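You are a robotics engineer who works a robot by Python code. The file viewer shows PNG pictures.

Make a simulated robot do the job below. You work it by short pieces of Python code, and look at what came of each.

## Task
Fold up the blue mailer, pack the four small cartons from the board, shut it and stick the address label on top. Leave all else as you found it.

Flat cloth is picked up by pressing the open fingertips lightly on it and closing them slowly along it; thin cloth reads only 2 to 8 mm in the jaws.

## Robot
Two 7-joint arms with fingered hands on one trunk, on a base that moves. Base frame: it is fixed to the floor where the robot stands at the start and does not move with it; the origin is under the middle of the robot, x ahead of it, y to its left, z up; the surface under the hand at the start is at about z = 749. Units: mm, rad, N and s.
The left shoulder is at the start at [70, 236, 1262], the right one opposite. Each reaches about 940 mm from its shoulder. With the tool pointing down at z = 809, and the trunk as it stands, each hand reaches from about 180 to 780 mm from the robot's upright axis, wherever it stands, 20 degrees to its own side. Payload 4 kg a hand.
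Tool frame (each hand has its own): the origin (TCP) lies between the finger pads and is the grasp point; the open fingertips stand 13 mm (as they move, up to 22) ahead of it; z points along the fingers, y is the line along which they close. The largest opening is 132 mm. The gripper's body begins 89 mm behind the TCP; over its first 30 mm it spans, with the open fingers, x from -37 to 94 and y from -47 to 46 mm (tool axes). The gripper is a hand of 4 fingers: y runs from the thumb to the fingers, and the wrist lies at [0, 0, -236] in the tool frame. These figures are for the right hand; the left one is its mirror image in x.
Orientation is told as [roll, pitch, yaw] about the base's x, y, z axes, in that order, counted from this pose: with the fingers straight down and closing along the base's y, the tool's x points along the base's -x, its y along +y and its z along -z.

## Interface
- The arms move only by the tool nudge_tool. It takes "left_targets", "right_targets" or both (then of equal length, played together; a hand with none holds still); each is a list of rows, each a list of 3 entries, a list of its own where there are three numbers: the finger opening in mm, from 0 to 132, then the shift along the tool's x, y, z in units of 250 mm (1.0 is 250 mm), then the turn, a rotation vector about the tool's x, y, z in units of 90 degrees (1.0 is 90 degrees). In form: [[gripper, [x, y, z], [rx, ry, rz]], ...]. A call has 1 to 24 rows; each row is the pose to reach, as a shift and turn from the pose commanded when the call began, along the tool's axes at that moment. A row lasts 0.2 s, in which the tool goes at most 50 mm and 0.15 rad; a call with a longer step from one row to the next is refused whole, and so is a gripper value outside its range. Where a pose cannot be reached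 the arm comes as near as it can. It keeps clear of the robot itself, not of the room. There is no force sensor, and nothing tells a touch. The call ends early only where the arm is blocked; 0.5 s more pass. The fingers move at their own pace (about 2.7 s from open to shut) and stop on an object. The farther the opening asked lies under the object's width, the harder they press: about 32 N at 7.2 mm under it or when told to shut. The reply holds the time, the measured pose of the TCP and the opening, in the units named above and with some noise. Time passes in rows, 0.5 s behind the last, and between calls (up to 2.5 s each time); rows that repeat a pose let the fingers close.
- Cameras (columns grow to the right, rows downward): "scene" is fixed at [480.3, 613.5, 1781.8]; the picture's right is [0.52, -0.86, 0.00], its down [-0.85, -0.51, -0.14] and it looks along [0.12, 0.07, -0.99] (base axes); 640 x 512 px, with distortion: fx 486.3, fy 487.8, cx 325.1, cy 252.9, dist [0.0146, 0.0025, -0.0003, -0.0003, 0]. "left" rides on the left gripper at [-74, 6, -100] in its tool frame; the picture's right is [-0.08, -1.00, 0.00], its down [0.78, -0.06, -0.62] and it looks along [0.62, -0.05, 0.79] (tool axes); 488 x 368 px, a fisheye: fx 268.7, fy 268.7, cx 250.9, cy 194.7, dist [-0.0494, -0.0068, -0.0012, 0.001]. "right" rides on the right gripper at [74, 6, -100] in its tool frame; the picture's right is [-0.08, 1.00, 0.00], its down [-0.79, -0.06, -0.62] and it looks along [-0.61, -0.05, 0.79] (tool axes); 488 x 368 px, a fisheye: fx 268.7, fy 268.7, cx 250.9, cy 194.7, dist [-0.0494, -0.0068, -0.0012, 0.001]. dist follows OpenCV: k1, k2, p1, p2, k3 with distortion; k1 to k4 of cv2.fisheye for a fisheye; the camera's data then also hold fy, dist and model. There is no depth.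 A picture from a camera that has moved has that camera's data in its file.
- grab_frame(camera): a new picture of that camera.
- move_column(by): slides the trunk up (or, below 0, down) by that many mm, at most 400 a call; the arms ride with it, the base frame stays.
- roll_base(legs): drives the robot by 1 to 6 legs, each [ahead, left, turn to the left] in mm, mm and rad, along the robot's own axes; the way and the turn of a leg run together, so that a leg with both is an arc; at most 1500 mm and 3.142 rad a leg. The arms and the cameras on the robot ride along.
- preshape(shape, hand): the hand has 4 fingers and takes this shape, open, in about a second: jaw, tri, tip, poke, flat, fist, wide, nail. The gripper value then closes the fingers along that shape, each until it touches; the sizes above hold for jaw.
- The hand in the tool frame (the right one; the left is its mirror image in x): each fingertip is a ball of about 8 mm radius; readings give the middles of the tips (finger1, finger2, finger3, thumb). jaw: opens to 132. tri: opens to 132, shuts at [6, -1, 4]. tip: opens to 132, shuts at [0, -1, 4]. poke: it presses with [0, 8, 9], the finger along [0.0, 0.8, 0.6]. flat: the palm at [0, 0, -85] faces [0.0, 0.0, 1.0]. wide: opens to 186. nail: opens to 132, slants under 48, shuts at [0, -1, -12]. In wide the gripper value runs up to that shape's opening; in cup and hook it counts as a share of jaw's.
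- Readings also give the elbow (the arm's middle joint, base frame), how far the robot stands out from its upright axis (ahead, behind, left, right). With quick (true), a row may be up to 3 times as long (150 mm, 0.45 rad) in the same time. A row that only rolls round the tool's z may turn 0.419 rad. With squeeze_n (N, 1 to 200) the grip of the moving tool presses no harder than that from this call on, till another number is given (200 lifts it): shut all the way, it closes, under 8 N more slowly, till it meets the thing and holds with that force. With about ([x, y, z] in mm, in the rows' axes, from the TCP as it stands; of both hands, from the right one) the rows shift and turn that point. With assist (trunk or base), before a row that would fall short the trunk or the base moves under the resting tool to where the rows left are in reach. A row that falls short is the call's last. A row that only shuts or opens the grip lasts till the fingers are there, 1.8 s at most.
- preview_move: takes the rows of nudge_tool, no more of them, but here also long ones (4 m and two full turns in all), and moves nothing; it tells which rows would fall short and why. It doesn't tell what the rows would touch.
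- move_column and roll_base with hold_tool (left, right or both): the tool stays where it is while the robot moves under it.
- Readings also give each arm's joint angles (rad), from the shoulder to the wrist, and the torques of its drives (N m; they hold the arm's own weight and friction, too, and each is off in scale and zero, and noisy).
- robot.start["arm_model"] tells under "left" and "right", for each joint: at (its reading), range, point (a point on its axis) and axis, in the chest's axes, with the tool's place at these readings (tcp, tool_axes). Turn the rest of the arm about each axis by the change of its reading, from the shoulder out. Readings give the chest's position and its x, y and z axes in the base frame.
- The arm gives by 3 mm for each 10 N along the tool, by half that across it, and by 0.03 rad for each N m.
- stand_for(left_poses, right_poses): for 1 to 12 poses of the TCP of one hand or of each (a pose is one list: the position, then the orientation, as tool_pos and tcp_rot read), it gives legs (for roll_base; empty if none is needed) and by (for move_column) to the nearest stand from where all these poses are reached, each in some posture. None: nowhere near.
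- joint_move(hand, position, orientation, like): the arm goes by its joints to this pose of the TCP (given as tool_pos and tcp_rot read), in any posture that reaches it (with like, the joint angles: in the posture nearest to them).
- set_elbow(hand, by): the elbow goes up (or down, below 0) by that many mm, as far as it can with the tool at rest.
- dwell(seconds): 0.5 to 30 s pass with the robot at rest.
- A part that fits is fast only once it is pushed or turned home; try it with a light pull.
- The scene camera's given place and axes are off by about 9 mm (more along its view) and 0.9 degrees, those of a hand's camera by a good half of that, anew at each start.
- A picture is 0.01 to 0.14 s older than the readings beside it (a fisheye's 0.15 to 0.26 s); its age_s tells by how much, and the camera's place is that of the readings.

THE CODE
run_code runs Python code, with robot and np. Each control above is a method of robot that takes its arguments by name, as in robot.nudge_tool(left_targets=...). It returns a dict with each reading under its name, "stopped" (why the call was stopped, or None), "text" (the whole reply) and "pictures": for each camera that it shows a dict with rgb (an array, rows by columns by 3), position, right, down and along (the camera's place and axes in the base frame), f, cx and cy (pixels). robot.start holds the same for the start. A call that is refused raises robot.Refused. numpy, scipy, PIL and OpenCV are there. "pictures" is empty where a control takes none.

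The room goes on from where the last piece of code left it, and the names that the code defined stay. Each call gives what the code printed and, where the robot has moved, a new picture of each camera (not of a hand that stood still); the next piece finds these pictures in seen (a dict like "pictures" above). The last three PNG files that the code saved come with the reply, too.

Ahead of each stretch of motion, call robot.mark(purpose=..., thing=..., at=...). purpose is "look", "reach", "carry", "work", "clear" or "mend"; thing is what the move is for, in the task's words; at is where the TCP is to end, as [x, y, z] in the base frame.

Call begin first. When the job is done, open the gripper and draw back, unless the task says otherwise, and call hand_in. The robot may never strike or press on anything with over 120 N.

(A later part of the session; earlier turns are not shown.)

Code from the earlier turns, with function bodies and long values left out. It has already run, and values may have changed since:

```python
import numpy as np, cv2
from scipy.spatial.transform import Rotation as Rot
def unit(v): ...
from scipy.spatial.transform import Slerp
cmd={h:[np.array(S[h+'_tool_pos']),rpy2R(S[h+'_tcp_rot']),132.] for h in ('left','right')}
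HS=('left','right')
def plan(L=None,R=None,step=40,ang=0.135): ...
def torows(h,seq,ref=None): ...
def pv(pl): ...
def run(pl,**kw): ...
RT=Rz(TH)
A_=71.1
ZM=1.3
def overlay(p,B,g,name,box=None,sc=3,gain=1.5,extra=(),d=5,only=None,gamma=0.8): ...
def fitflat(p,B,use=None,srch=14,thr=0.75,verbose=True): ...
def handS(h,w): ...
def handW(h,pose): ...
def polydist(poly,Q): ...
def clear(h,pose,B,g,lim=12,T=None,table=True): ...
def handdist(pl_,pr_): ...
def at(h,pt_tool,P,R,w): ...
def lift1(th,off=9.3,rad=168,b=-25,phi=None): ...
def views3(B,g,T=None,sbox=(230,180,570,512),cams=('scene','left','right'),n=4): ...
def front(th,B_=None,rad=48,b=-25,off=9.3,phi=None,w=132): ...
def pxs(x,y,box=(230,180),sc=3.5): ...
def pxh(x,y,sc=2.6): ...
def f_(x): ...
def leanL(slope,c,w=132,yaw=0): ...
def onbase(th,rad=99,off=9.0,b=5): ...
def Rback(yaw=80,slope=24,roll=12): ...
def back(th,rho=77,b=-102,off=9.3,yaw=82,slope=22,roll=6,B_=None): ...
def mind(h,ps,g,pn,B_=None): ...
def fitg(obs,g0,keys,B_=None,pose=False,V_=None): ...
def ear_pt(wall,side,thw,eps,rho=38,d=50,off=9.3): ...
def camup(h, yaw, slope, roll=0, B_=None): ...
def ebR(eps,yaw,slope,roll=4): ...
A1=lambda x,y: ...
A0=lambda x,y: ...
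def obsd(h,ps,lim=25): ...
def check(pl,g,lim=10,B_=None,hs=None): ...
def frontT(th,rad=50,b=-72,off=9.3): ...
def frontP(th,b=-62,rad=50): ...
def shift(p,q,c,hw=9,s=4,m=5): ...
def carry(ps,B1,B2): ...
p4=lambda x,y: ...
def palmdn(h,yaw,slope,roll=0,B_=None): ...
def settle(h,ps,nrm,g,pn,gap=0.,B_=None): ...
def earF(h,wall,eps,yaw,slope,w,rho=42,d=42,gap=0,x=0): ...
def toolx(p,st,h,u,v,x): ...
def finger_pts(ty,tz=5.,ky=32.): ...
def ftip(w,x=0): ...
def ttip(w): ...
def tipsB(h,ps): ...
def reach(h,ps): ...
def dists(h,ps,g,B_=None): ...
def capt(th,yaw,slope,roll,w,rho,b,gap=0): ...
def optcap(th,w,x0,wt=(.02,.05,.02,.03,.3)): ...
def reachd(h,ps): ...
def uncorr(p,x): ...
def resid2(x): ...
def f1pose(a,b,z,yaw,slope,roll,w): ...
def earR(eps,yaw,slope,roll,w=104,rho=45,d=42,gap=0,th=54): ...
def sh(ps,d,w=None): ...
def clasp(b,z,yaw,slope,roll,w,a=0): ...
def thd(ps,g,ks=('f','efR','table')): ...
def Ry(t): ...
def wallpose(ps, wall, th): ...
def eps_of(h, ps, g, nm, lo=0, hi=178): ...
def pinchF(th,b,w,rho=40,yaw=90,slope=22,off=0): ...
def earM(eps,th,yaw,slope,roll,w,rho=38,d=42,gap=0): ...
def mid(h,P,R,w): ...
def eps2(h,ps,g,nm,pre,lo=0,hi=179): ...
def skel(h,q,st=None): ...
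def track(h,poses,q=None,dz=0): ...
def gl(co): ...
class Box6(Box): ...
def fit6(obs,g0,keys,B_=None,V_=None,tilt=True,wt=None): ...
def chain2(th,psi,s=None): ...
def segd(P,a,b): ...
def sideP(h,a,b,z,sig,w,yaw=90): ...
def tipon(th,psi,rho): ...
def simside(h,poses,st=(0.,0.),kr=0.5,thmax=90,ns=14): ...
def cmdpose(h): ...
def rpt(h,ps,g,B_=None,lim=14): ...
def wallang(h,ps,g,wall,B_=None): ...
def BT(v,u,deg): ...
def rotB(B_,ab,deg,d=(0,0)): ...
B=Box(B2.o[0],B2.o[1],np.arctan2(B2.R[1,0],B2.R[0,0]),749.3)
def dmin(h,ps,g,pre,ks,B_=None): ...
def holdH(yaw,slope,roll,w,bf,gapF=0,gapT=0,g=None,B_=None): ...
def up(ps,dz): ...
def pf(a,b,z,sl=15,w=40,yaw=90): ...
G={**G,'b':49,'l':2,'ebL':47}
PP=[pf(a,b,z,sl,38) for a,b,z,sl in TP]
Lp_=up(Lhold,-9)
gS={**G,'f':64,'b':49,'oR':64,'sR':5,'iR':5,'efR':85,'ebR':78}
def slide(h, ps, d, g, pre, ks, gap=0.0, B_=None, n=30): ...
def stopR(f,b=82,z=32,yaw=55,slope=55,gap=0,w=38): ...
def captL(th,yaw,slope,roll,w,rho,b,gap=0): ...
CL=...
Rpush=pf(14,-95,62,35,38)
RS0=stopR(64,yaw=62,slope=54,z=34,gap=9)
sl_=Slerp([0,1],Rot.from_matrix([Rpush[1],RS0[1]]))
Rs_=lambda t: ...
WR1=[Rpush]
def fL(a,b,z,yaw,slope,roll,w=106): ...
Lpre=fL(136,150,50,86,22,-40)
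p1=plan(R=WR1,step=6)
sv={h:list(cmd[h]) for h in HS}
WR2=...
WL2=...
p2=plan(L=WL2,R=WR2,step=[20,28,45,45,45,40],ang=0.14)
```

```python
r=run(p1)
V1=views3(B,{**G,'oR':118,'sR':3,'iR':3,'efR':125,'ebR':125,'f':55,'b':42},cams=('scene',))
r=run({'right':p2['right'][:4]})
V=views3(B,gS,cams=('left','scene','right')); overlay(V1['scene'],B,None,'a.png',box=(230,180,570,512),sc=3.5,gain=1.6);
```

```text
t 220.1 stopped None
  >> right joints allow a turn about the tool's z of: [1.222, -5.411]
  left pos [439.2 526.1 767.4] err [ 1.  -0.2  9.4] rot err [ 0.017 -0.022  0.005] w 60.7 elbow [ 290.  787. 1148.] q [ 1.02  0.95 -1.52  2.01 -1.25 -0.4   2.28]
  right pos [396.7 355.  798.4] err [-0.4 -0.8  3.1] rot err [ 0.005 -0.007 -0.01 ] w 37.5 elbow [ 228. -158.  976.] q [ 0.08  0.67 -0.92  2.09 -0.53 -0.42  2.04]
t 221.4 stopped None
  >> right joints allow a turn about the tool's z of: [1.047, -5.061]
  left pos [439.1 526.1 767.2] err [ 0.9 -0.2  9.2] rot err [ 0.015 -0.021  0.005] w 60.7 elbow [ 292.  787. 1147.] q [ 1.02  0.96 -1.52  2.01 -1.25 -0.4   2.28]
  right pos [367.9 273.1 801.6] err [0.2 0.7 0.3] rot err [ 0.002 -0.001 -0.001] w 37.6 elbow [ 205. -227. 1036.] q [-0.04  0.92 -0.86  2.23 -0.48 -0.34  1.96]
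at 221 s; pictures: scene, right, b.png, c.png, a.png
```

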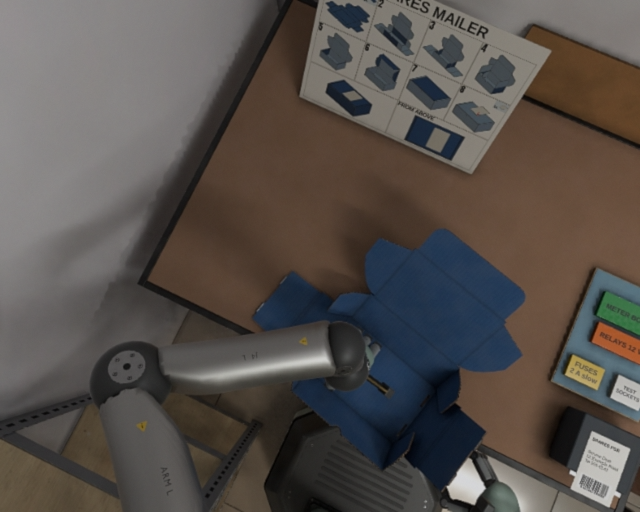

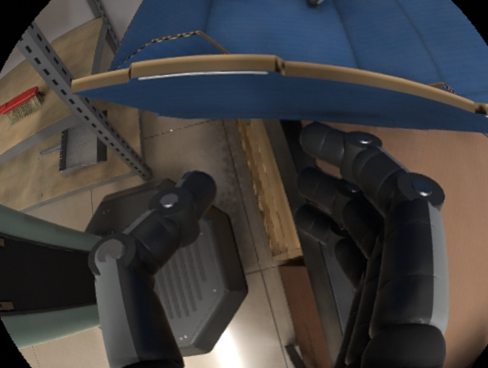

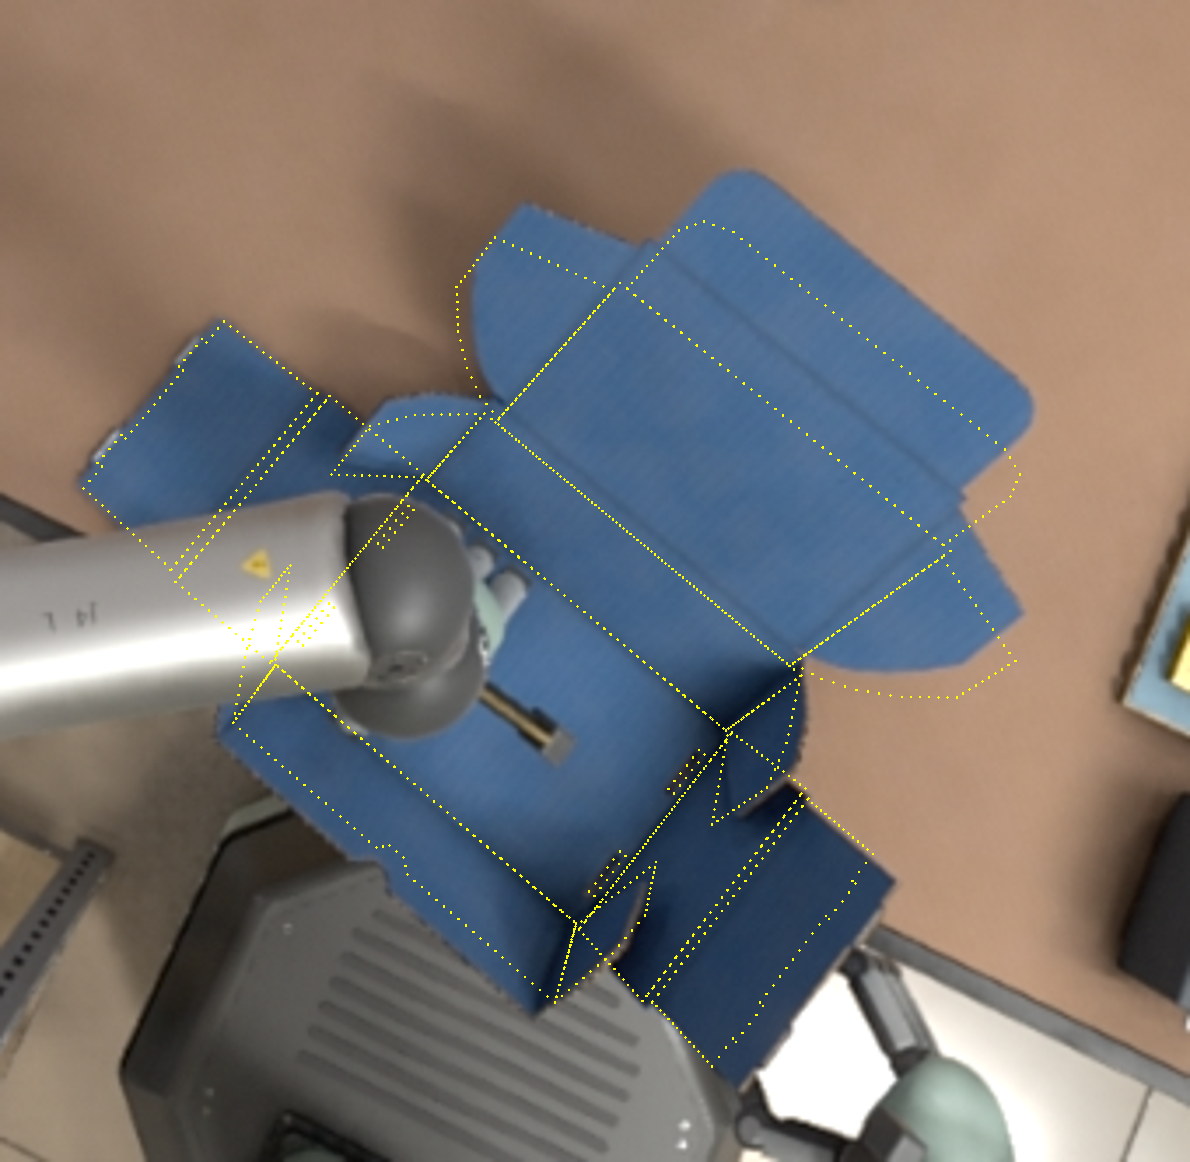

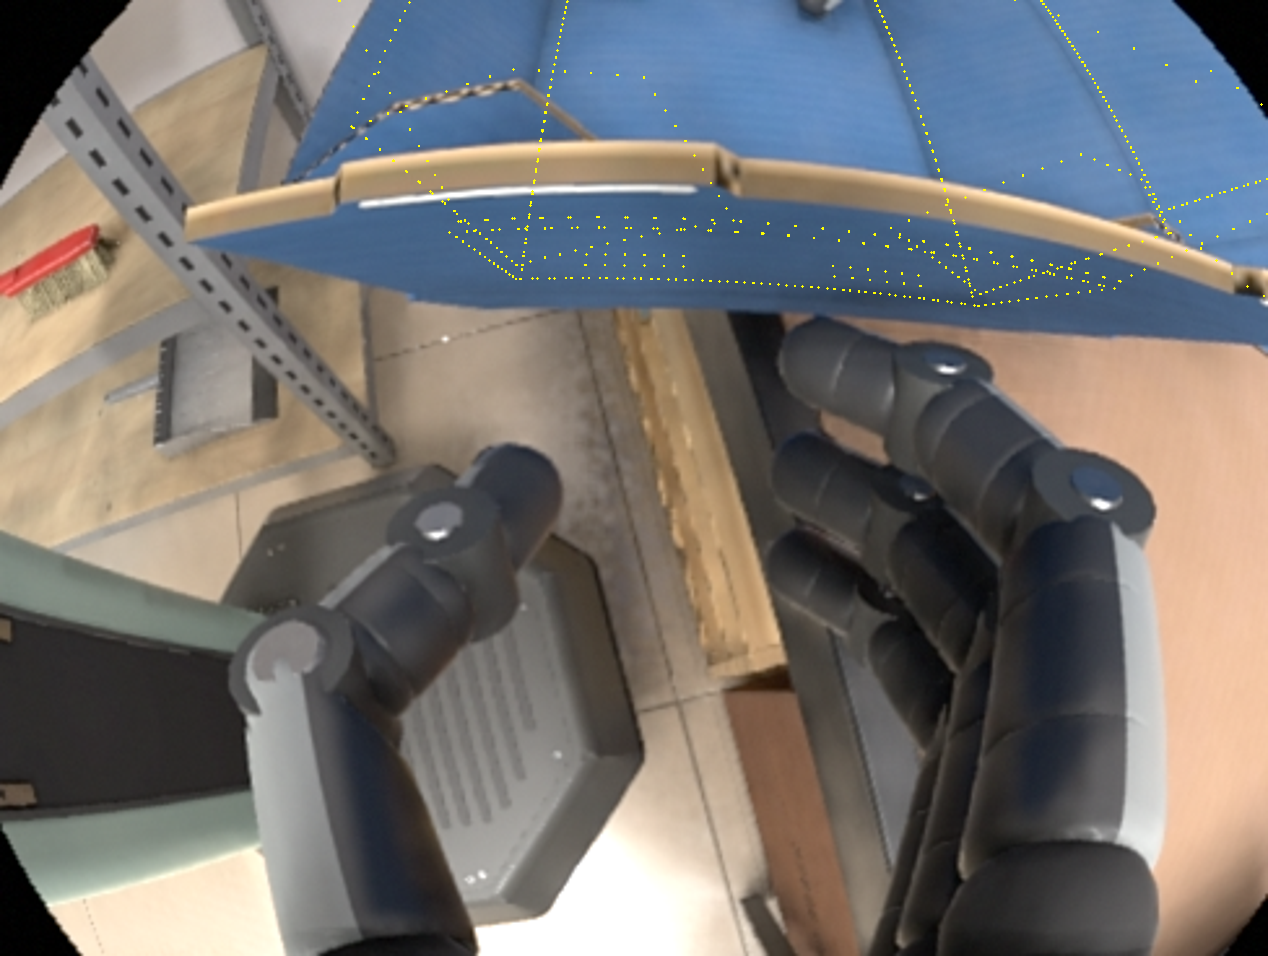

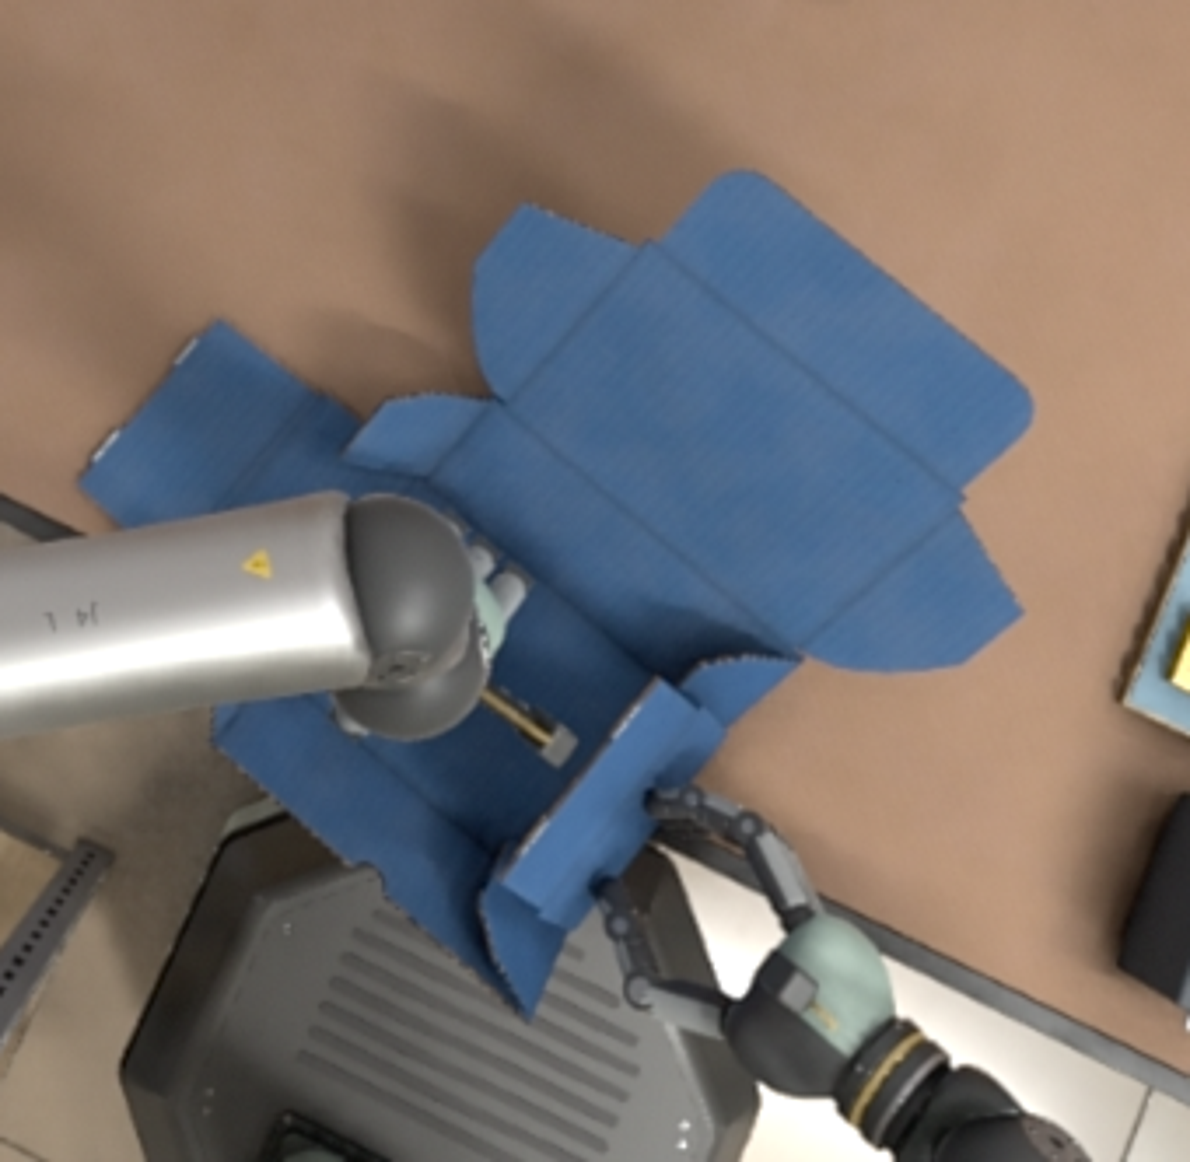

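```python
ob=[('scene','iL',2,pxs(219,319)),('scene','iL',11,pxs(80,484)),('scene','wL',5,pxs(528,203)),('scene','wR',5,pxs(1024,612)),
    ('scene','f',7,pxs(536,1018)),('scene','f',2,pxs(217,738)),('scene','b',3,pxs(803,660)),('scene','b',2,pxs(493,398)),('scene','ebL',2,pxs(385,402)),('scene','ebL',1,pxs(343,455)),
    ('scene','iR',2,pxs(895,881)),('scene','iR',11,pxs(738,1088)),('right','iR',11,pxh(188,228)),('right','oR',3,pxh(408,296)),('right','efR',2,pxh(518,83)),('right','ebR',2,pxh(1150,217)),
    ('scene','ebR',2,pxs(787,783)),('scene','ebR',1,pxs(735,817))]
G2,B2=fit6(ob,{**gS,'f':50,'b':37,'sR':2},['f','b','ebR','efR','l','ebL','oR','iR'],tilt=False)
print((RT.T@B2.o).round(1),np.degrees(np.arctan2(*(RT.T@B2.R)[[1,0],0])).round(2))
G=G2; print(rpt('right',tuple(cmd['right']),G,lim=20))
for cam,nm in zip(('scene','left','right'),('a.png','b.png','c.png')): overlay(V[cam],B,G,nm,box=(230,180,570,512) if cam=='scene' else None,sc=3.5 if cam=='scene' else 2.6,gain=1.6)
```

```text
{'b': 33.6, 'f': 54.3, 'efR': 77.5, 'ebR': 69.9, 'efL': 62.7, 'ebL': 43.9, 'l': -2.4, 'oR': 53.4, 'sR': 2, 'iR': 8.6} shift [-5.5  1.1  0. ] rot [-0.   -0.   -0.94] 
res [ 2.3  2.2 -0.1  2.   2.1  0.7 -1.8  0.8 -4.4  2.6 -2.3  0.2 -0.6  3.5
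  0.7  2.9  1.5 -1.9 -3.1  2.3 -0.7  8.1 -3.6  8.6  8.7 -0.6  1.2 -1.1
  2.2  1.  -2.4 -3.2  6.9 -5.4  0.5  5.8]
[462.6 426.7 749.3] -15.08
f1tip/iR:2 f1tip/sR:5 f1tip/oR:10
at 221 s; pictures: a.png, b.png, c.png
```

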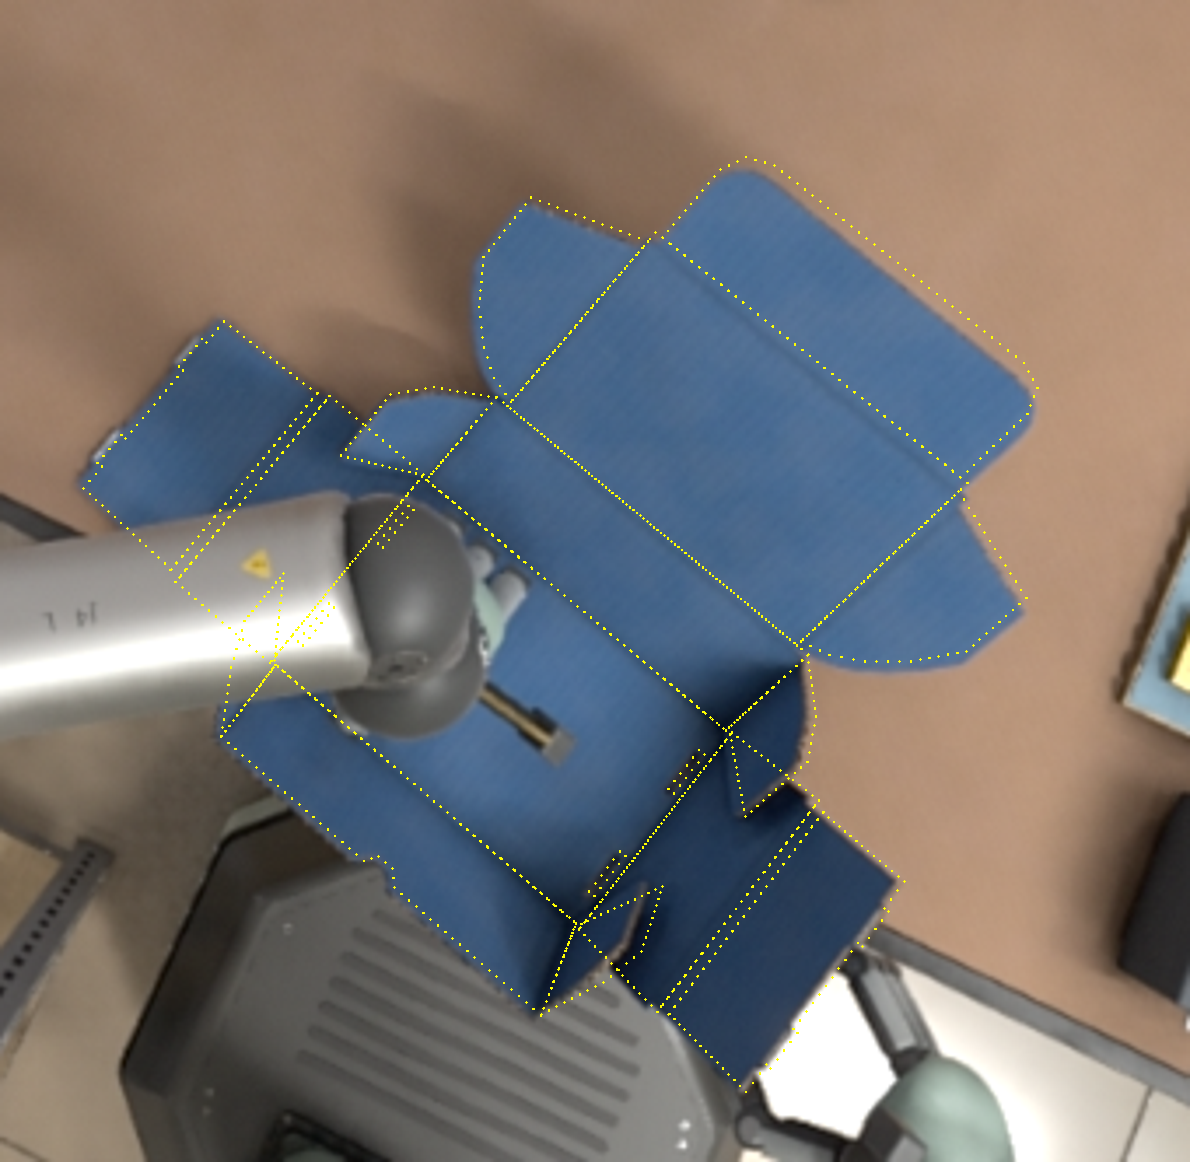

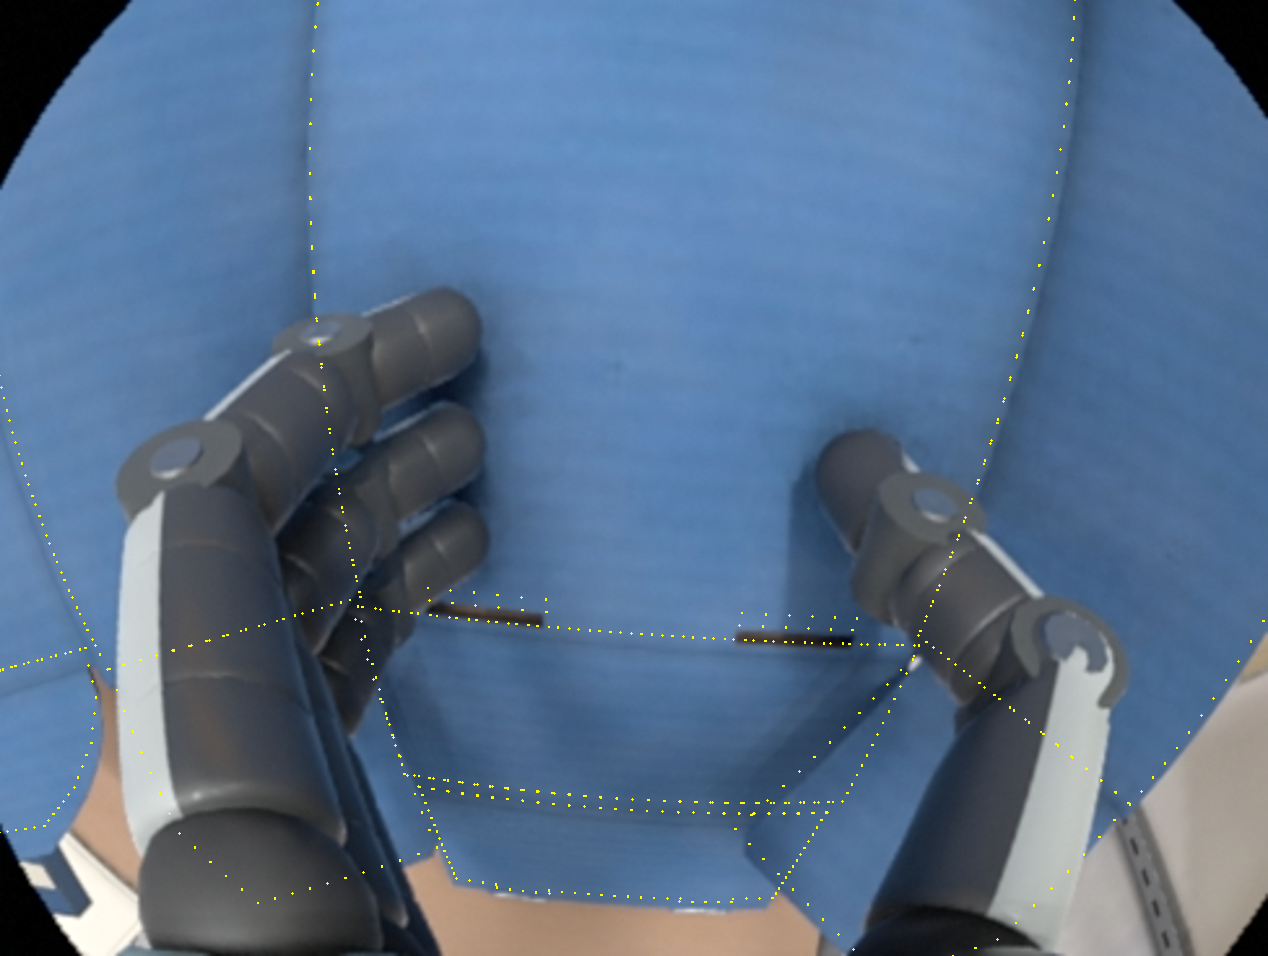

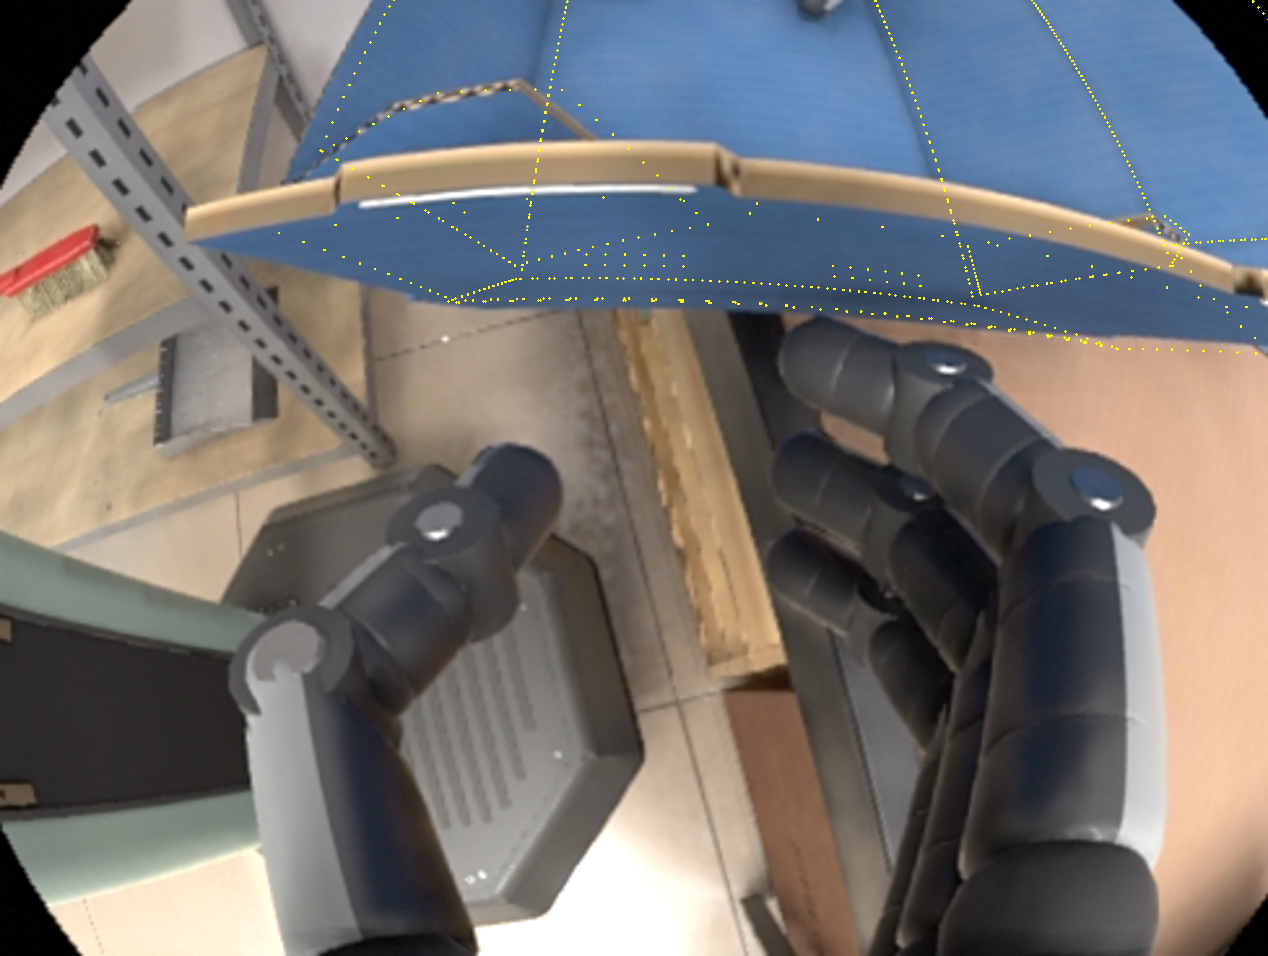

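```python
B=rotB(B,(0,0),0,(-1,1.5))
G=fitg([o for o in ob if o[0]=='scene'],G,['f','b','l','ebR','ebL','oR']); G['efR']=80; G['iR']=5
gS=dict(G)
RS0=stopR(G['f'],yaw=62,slope=54,z=34,gap=7); RS1=stopR(91,yaw=62,slope=54,z=34)
print(B.inv(RS0[0]).round(),B.inv(RS1[0]).round())
sl_=Slerp([0,1],Rot.from_matrix([cmd['right'][1],RS0[1]])); Rs_=lambda t:sl_(t).as_matrix()
Lpre=fL(154,156,45,85,22,-44)
WR2=[(cmd['right'][0]+B.R@np.array([-25,-16,-8.]),Rs_(0.08),38),(B.p(-132,-212,48),Rs_(0.36),38),(B.p(-184,-125,36),Rs_(0.62),38),(B.p(-178,-10,22),Rs_(0.87),38),RS0]
WL2=[None,mid('left',(2,66,94),camup('left',90,76,-3),70),fL(85,128,150,88,54,-15,88),fL(136,180,100,84,35,-34,102),Lpre]
p2=plan(L=WL2,R=WR2,step=[20,42,45,45,40],ang=0.14)
for i in range(len(p2['left'])):
    print(i,'L:',rpt('left',p2['left'][i],gS,lim=18),reach('left',p2['left'][i])[0],'| R:',rpt('right',p2['right'][i],gS,lim=18))
pv(p2)
```

```text
{'b': 39.0, 'f': 52.8, 'efR': 77.5, 'ebR': 71.4, 'efL': 62.7, 'ebL': 43.3, 'l': -5.3, 'oR': 54.8, 'sR': 2, 'iR': 8.6} res [ 0.6  0.6  0.2  1.2 -1.7  0.1 -0.4 -0.9 -0.1 -0.4 -0.2  0.1  0.1  0.3
 -0.9  1.1 -1.6  0.  -2.7  1.3  0.6 -0.9  0.1  0.1  1.7 -3.1 -0.7  1.2]
[-165.   71.   22.] [-112.   71.   22.]
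0 L: f3tip/base:-9 f3tip/table:-7 382 | R: f1tip/iR:12 f1tip/sR:14
1 L: f3tip/base:-9 f3tip/table:-7 382 | R: 
2 L:  374 | R: f1tip/iR:16
3 L:  369 | R: f1/iR:15
4 L:  367 | R: 
5 L:  394 | R: 
6 L:  424 | R: 
7 L:  454 | R: 
8 L:  485 | R: 
9 L:  519 | R: f3/f:15
10 L:  551 | R: f3/f:15
11 L:  581 | R: f3/f:15
12 L:  610 | R: f3/f:16
13 L:  631 | R: f3/f:13
14 L: f1tip/wL:6 653 | R: f3/f:10
15 L: f3tip/table:6 f1tip/wL:12 674 | R: f3/f:7
16 rows; every row is in reach
left fingertips at the last pose, as now bent (base frame): [[587.0, 591.0, 809.0], [571.0, 598.0, 793.0], [556.0, 606.0, 777.0], [514.0, 584.0, 844.0]]
right fingertips at the last pose, as now bent (base frame): [[271.0, 597.0, 782.0], [289.0, 583.0, 783.0], [308.0, 569.0, 783.0], [262.0, 547.0, 751.0]]
at 221 s; pictures: scene
```

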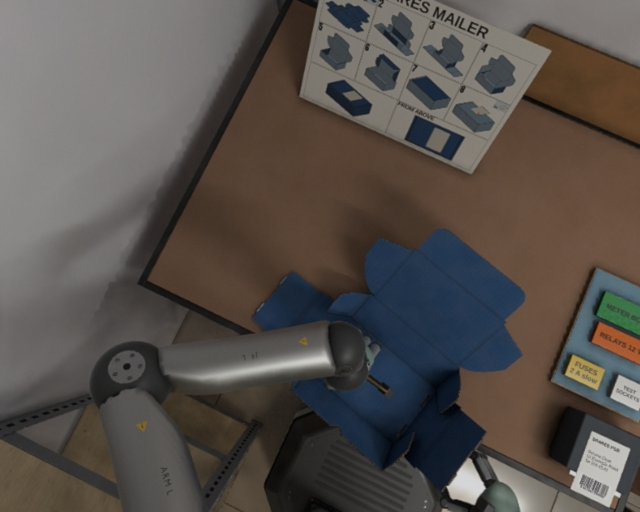

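```python
Lpre=fL(151,160,45,85,22,-44)
WL2=[None,mid('left',(2,66,94),camup('left',90,76,-3),70),fL(85,128,150,88,54,-15,88),fL(134,188,96,84,35,-34,102),Lpre]
p2=plan(L=WL2,R=WR2,step=[20,42,45,45,40],ang=0.14)
mn=min(min(d.min() for k,d in dists('left',ps,gS)[1].items()) for ps in p2['left'][3:]); print(len(p2['left']),mn); assert mn>5 and len(p2['left'])<20
robot.mark(purpose='reach',thing='blue mailer',at=Lpre[0].round().tolist())
r=run(p2)
V=views3(B,G)
```

```text
16 6.319828554220521
t 227.5 stopped None
  >> left joints allow a turn about the tool's z of: [6.283, -1.396]
  >> right joints allow a turn about the tool's z of: [0.175, -2.618]
  left pos [540.4 599.  820. ] err [-0.3 -1.  -0.1] rot err [ 0.     0.    -0.006] w 105.9 elbow [ 347.  747. 1148.] q [ 1.16  0.76 -1.89  0.78 -1.13  1.37  2.12]
  right pos [275.  563.7 770.9] err [ 0.2  1.6 -0.6] rot err [-0.002  0.003  0.   ] w 37.6 elbow [308. 116. 954.] q [ 0.46 -0.11 -1.86  1.68  0.43 -1.34  0.71]
at 228 s; pictures: scene, right, left, a.png, b.png, c.png
```

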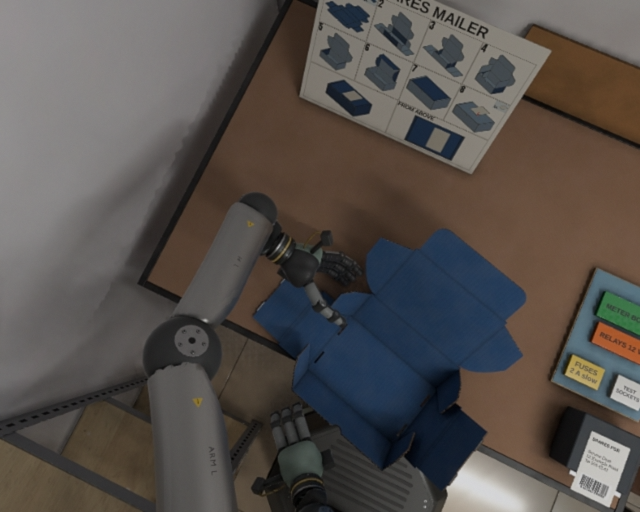

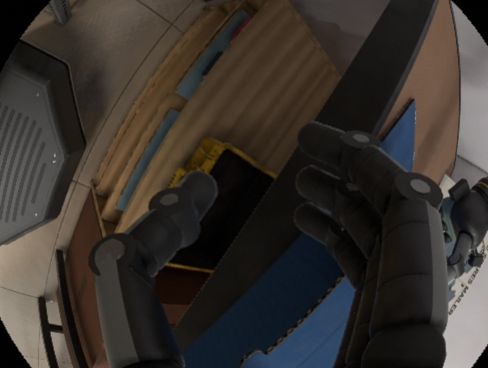

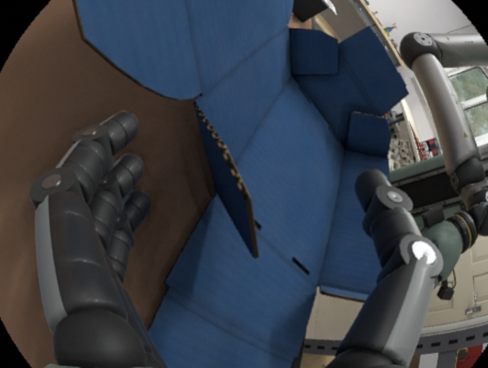

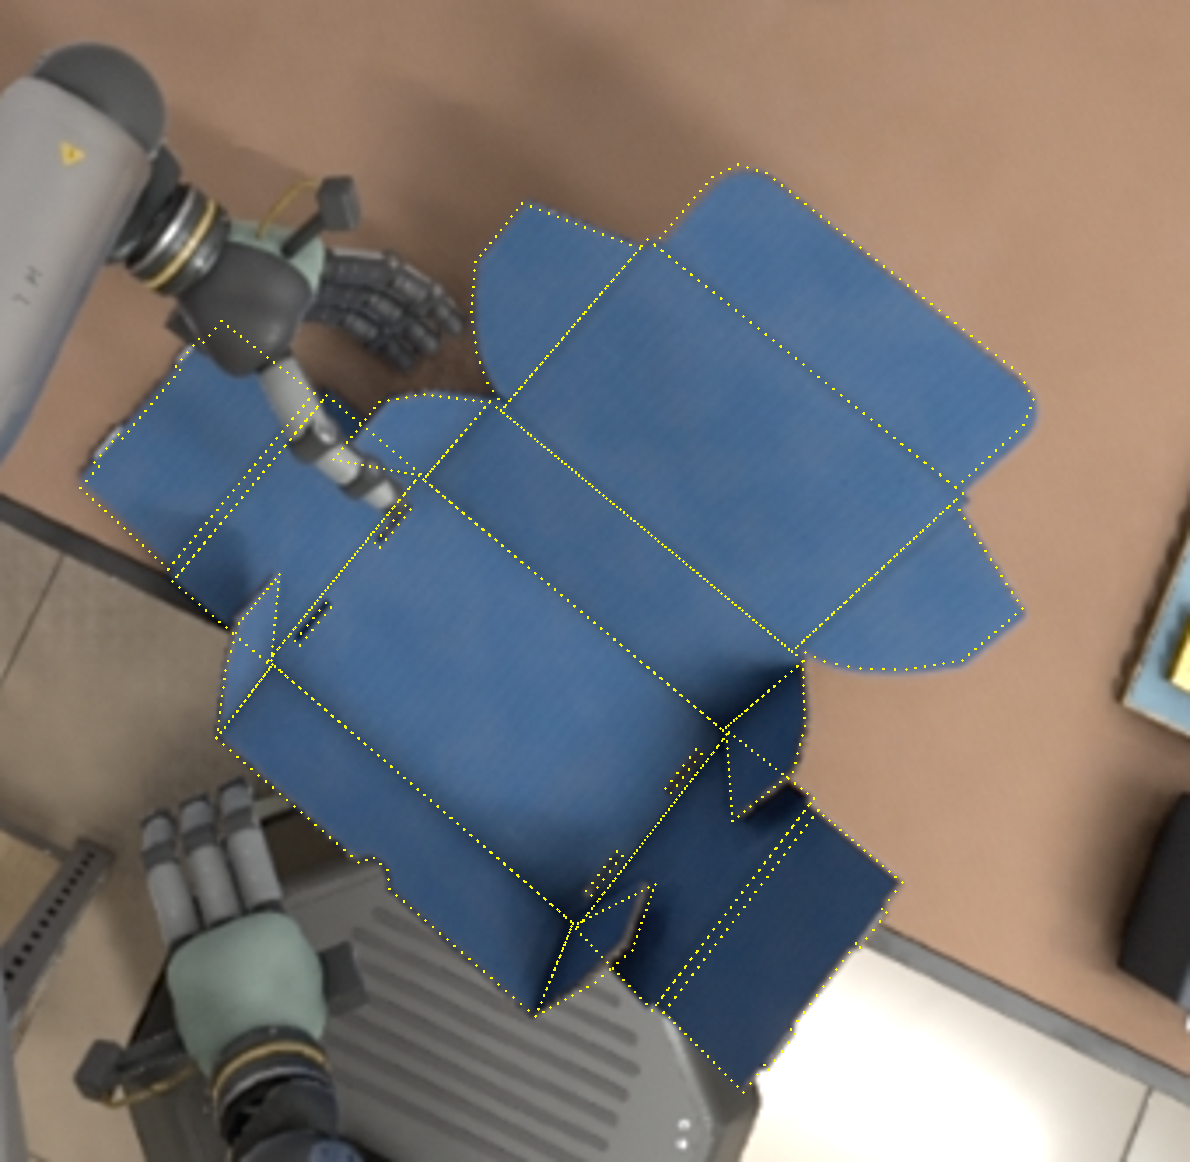

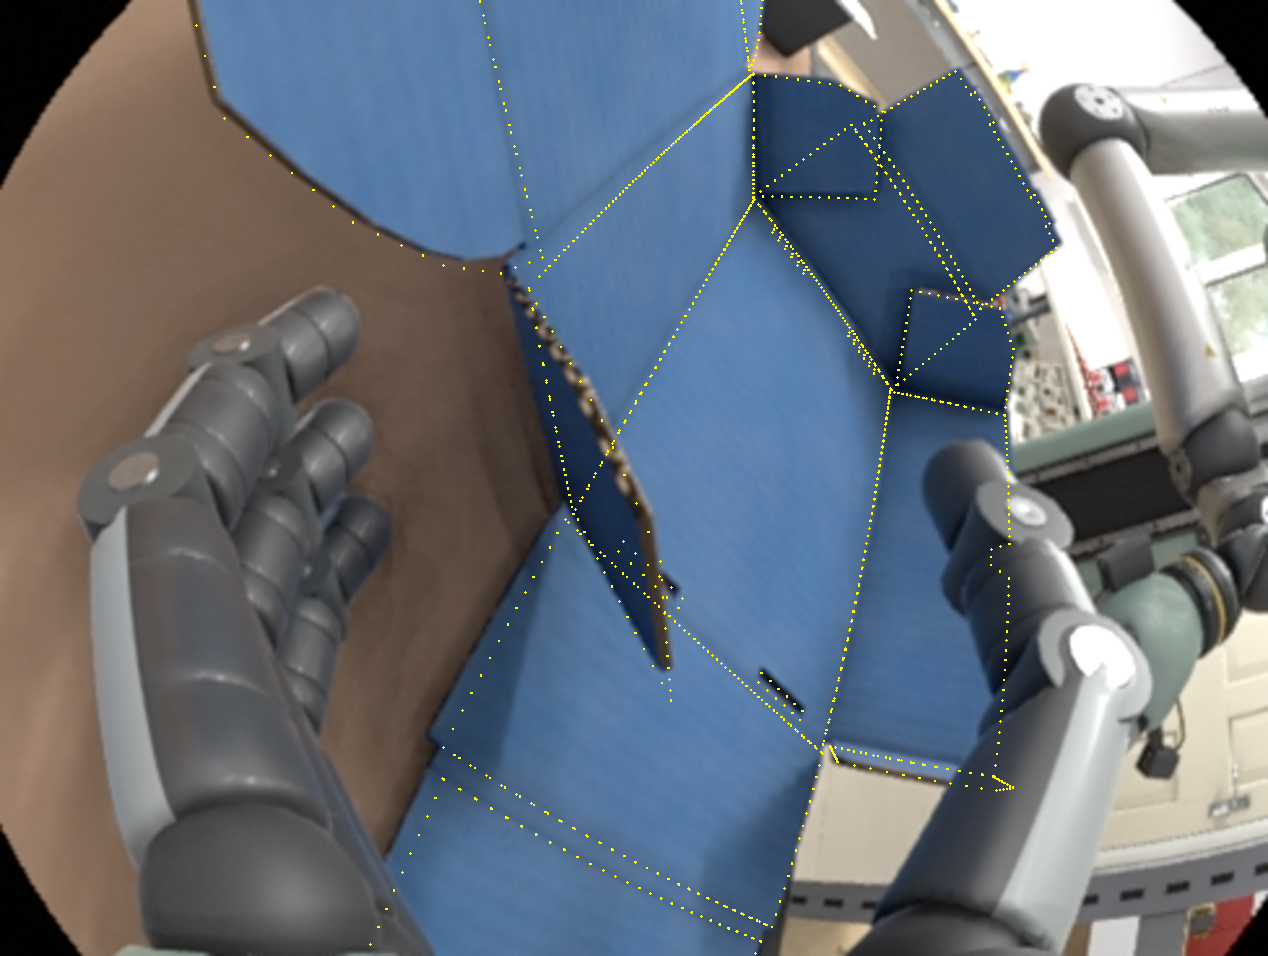

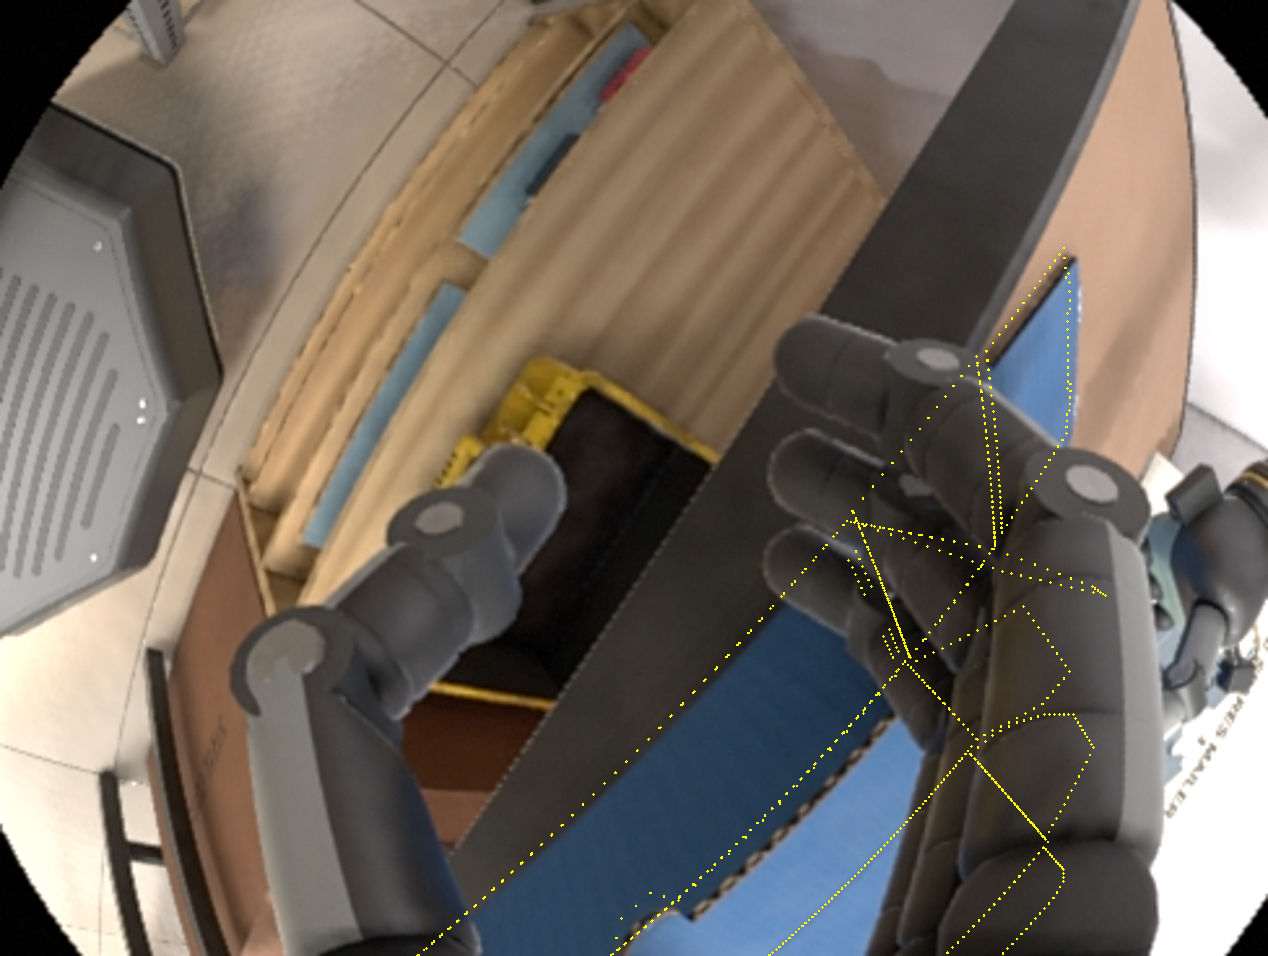

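```python
gS=dict(G)
SC=[(48,66,87,19,-39,80,96,0),(58,77,89,17,-31,74,95,-1),(66,86,90,16,-25,72,94,-2),(73,91,90,16,-21,71,94,-3),(82,91,90,16,-18,70,94,-5),(90,91,90,16,-15,69,94,-7)]
def captL(th,yaw,slope,roll,w,rho,b,gap=0):
    t=np.radians(th); nrm=np.array([np.sin(t),0,-np.cos(t)])
    c=np.array([A_,b,ZM])+rho*np.array([np.cos(t),0,np.sin(t)])+22*nrm
    ps=slide('left',at('left',ftip(w,-23),B.p(c),camup('left',yaw,slope,roll),w),-nrm,{**gS,'b':th,'l':0},'f',['b','ebL','l'],0)
    return sh(ps,nrm*gap)
WL=[fL(152,128,44,85,21,-44),fL(150,100,44,86,20,-44)]+[captL(th,y,s,ro,106,rho,b_,gp) for th,f,y,s,ro,rho,b_,gp in SC]
WR=[None,stopR(53,yaw=62,slope=54,z=34,gap=0)]+[stopR(f,yaw=62,slope=54,z=38,gap=0) for th,f,*_ in SC]
WR=WR[:5]+[sh(p,[1,0,0]) for p in WR[5:]]
for (th,f),ps,pr in zip([(39,53),(39,53)]+[c[:2] for c in SC],WL,WR):
    g_={**gS,'b':th,'f':f,'l':-5 if th<40 else 0}
    print(th,f,rpt('left',ps,g_,lim=18),tipsB('left',ps),'|',None if pr is None else (rpt('right',pr,g_),handdist(ps,pr)))
p3=plan(L=WL,R=WR,step=[20,20,14,12,12,12,12,12]); pv(p3)
```

```text
39 53 f1/wL:1 f3tip/table:5 f2tip/b:17 f2tip/ebL:17 f1tip/l:18 {'f1tip': [152.0, 128.0, 44.0], 'f2tip': [136.0, 133.0, 29.0], 'f3tip': [119.0, 137.0, 13.0], 'thtip': [49.0, 95.0, 109.0]} | None
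39 53 f1/wL:-10 f1/l:3 f2/b:5 f2/ebL:5 f3tip/table:5 {'f1tip': [150.0, 100.0, 44.0], 'f2tip': [134.0, 105.0, 28.0], 'f3tip': [117.0, 109.0, 13.0], 'thtip': [47.0, 70.0, 110.0]} | ('f3/f:-0', ('th', 'f3', 161))
48 66 f1/wL:-9 f2/b:0 f2/ebL:0 f1/l:1 f3tip/table:10 {'f1tip': [135.0, 96.0, 52.0], 'f2tip': [120.0, 101.0, 35.0], 'f3tip': [105.0, 106.0, 18.0], 'thtip': [25.0, 72.0, 109.0]} | ('f3/f:0', ('th', 'f3', 124))
58 77 f1/wL:-5 f2/b:-1 f2/ebL:-1 f1/l:-0 f3tip/table:12 {'f1tip': [120.0, 95.0, 58.0], 'f2tip': [108.0, 101.0, 39.0], 'f3tip': [96.0, 106.0, 20.0], 'thtip': [2.0, 81.0, 101.0]} | ('f3/f:0', ('thtip', 'f3', 86))
66 86 f1/wL:-4 f2/b:-2 f2/ebL:-2 f1/l:-1 f3tip/table:15 {'f1tip': [110.0, 94.0, 63.0], 'f2tip': [100.0, 100.0, 43.0], 'f3tip': [90.0, 105.0, 23.0], 'thtip': [-12.0, 86.0, 94.0]} | ('f3/f:0', ('thtip', 'f3', 61))
73 91 f3/b:-3 f3/ebL:-3 f1/wL:-3 f1/l:0 f3tip/table:17 {'f1tip': [102.0, 94.0, 66.0], 'f2tip': [94.0, 100.0, 45.0], 'f3tip': [86.0, 106.0, 25.0], 'thtip': [-22.0, 89.0, 88.0]} | ('f3/f:-1', ('thtip', 'f3', 45))
82 91 f3/b:-5 f3/ebL:-4 f1/wL:0 f1/l:3 th/efL:14 f3tip/base:18 {'f1tip': [94.0, 94.0, 69.0], 'f2tip': [87.0, 100.0, 48.0], 'f3tip': [79.0, 106.0, 27.0], 'thtip': [-31.0, 90.0, 85.0]} | ('f3/f:-1', ('thtip', 'f3', 36))
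90 91 f3/b:-7 f3/ebL:-6 f1/wL:3 f1/l:5 th/efL:7 f3tip/base:17 {'f1tip': [85.0, 94.0, 70.0], 'f2tip': [80.0, 100.0, 49.0], 'f3tip': [74.0, 106.0, 28.0], 'thtip': [-40.0, 92.0, 80.0]} | ('f3/f:-1', ('thtip', 'f3', 27))
12 rows; every row is in reach
left fingertips at the last pose, as now bent (base frame): [[526.0, 545.0, 819.0], [521.0, 552.0, 798.0], [515.0, 559.0, 776.0], [402.0, 563.0, 829.0]]
right fingertips at the last pose, as now bent (base frame): [[324.0, 588.0, 787.0], [342.0, 574.0, 787.0], [361.0, 560.0, 787.0], [315.0, 538.0, 755.0]]
at 228 s; pictures: scene
```

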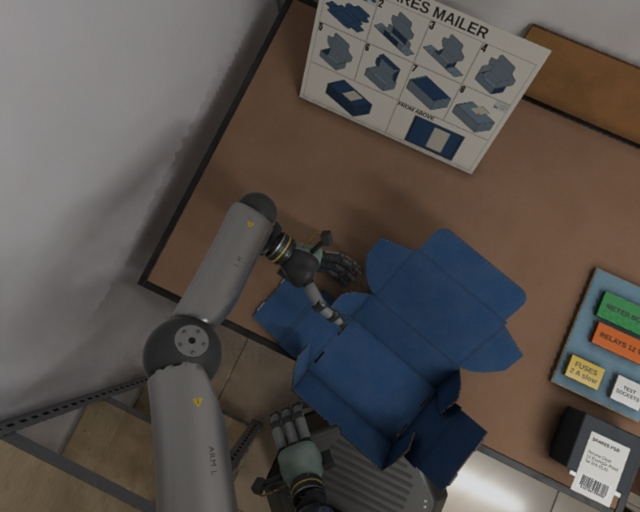

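```python
res=[]
for slope in (10,14,18):
  for roll in (-50,-56,-62,-68):
    for a in (146,152,158,164):
      for z in (30,33,36,39,42):
        ps=fL(a,96,z,88,slope,roll); n_,D=dists('left',ps,gS); res.append((min(d.min() for d in D.values()),slope,roll,a,z))
res.sort(reverse=True)
for x in res[:8]: print(np.round(x,1))
for sl in (14,18): print([np.round(x,1) for x in res if x[1]==sl][:3])
ps=fL(*res[0][3:4],96,res[0][4],88,res[0][1],res[0][2]); print(rpt('left',ps,gS),reach('left',ps),reach('left',sh(ps,[0,45,0])))
```

```text
[  4.8  10.  -68.  158.   30. ]
[  3.7  10.  -68.  164.   30. ]
[  3.7  10.  -62.  152.   33. ]
[  3.  10. -62. 158.  33.]
[  2.6  10.  -62.  164.   33. ]
[  2.4  10.  -68.  158.   33. ]
[  2.4  10.  -68.  152.   30. ]
[  1.9  10.  -68.  164.   33. ]
[array([  1.3,  14. , -68. , 152. ,  30. ]), array([  1.,  14., -62., 152.,  30.]), array([  1.,  14., -62., 146.,  30.])]
[array([-1.00e-01,  1.80e+01, -6.20e+01,  1.46e+02,  3.00e+01]), array([ -0.5,  18. , -62. , 152. ,  30. ]), array([ -1.3,  18. , -68. , 152. ,  30. ])]
f1/wL:5 f3tip/table:5 f3/b:6 f3/ebL:6 (695, 0.0001, array([ 1.11,  0.49, -2.12,  0.5 , -1.1 ,  1.8 ,  2.46])) (723, 0.0001, array([ 1.06,  0.45, -2.23,  0.28, -0.82,  1.98,  2.69]))
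at 228 s; pictures: none, as the robot has not moved
```

```python
SC=[(48,66,87,14,-48,78,93,0),(58,77,89,15,-35,73,93,-1),(66,86,90,15,-27,71,93,-2),(73,91,90,15,-22,70,93,-3),(82,91,90,15,-18,70,93,-5),(90,91,90,15,-15,69,93,-7)]
WL=[fL(153,130,35,84,17,-57),fL(152,93,33,86,12,-63)]+[captL(th,y,s,ro,106,rho,b_,gp) for th,f,y,s,ro,rho,b_,gp in SC]
for (th,f),ps,pr in zip([(39,53),(39,53)]+[c[:2] for c in SC],WL,WR):
    g_={**gS,'b':th,'f':f,'l':-5 if th<40 else 0}
    print(th,f,rpt('left',ps,g_,lim=12),tipsB('left',ps)['f1tip'],reach('left',ps)[0])
p3=plan(L=WL,R=WR,step=[20,20,14,12,12,12,12,12],ang=0.13); pv(p3)
```

```text
39 53 f3tip/table:3 f1/wL:12 [153.0, 130.0, 35.0] 668
39 53 f1/wL:1 f3/b:2 f3/ebL:2 f3tip/table:5 [152.0, 93.0, 33.0] 673
48 66 f1/wL:-2 f3/b:0 f3/ebL:0 f1/l:6 f3tip/table:9 [137.0, 93.0, 47.0] 656
58 77 f1/wL:-3 f3/b:-1 f3/ebL:-1 f1/l:2 f3tip/table:12 [121.0, 93.0, 56.0] 652
66 86 f1/wL:-2 f3/b:-2 f3/ebL:-2 f1/l:1 [111.0, 93.0, 61.0] 652
73 91 f3/b:-3 f3/ebL:-3 f1/wL:-1 f1/l:2 [103.0, 93.0, 65.0] 650
82 91 f3/b:-5 f3/ebL:-5 f1/wL:1 f1/l:3 [94.0, 93.0, 69.0] 646
90 91 f3/b:-7 f3/ebL:-7 f1/wL:3 f1/l:5 th/efL:7 [86.0, 93.0, 70.0] 643
14 rows; every row is in reach
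left fingertips at the last pose, as now bent (base frame): [[526.0, 544.0, 819.0], [521.0, 551.0, 798.0], [515.0, 557.0, 776.0], [402.0, 563.0, 829.0]]
right fingertips at the last pose, as now bent (base frame): [[324.0, 588.0, 787.0], [342.0, 574.0, 787.0], [361.0, 560.0, 787.0], [315.0, 538.0, 755.0]]
at 228 s; pictures: scene
```

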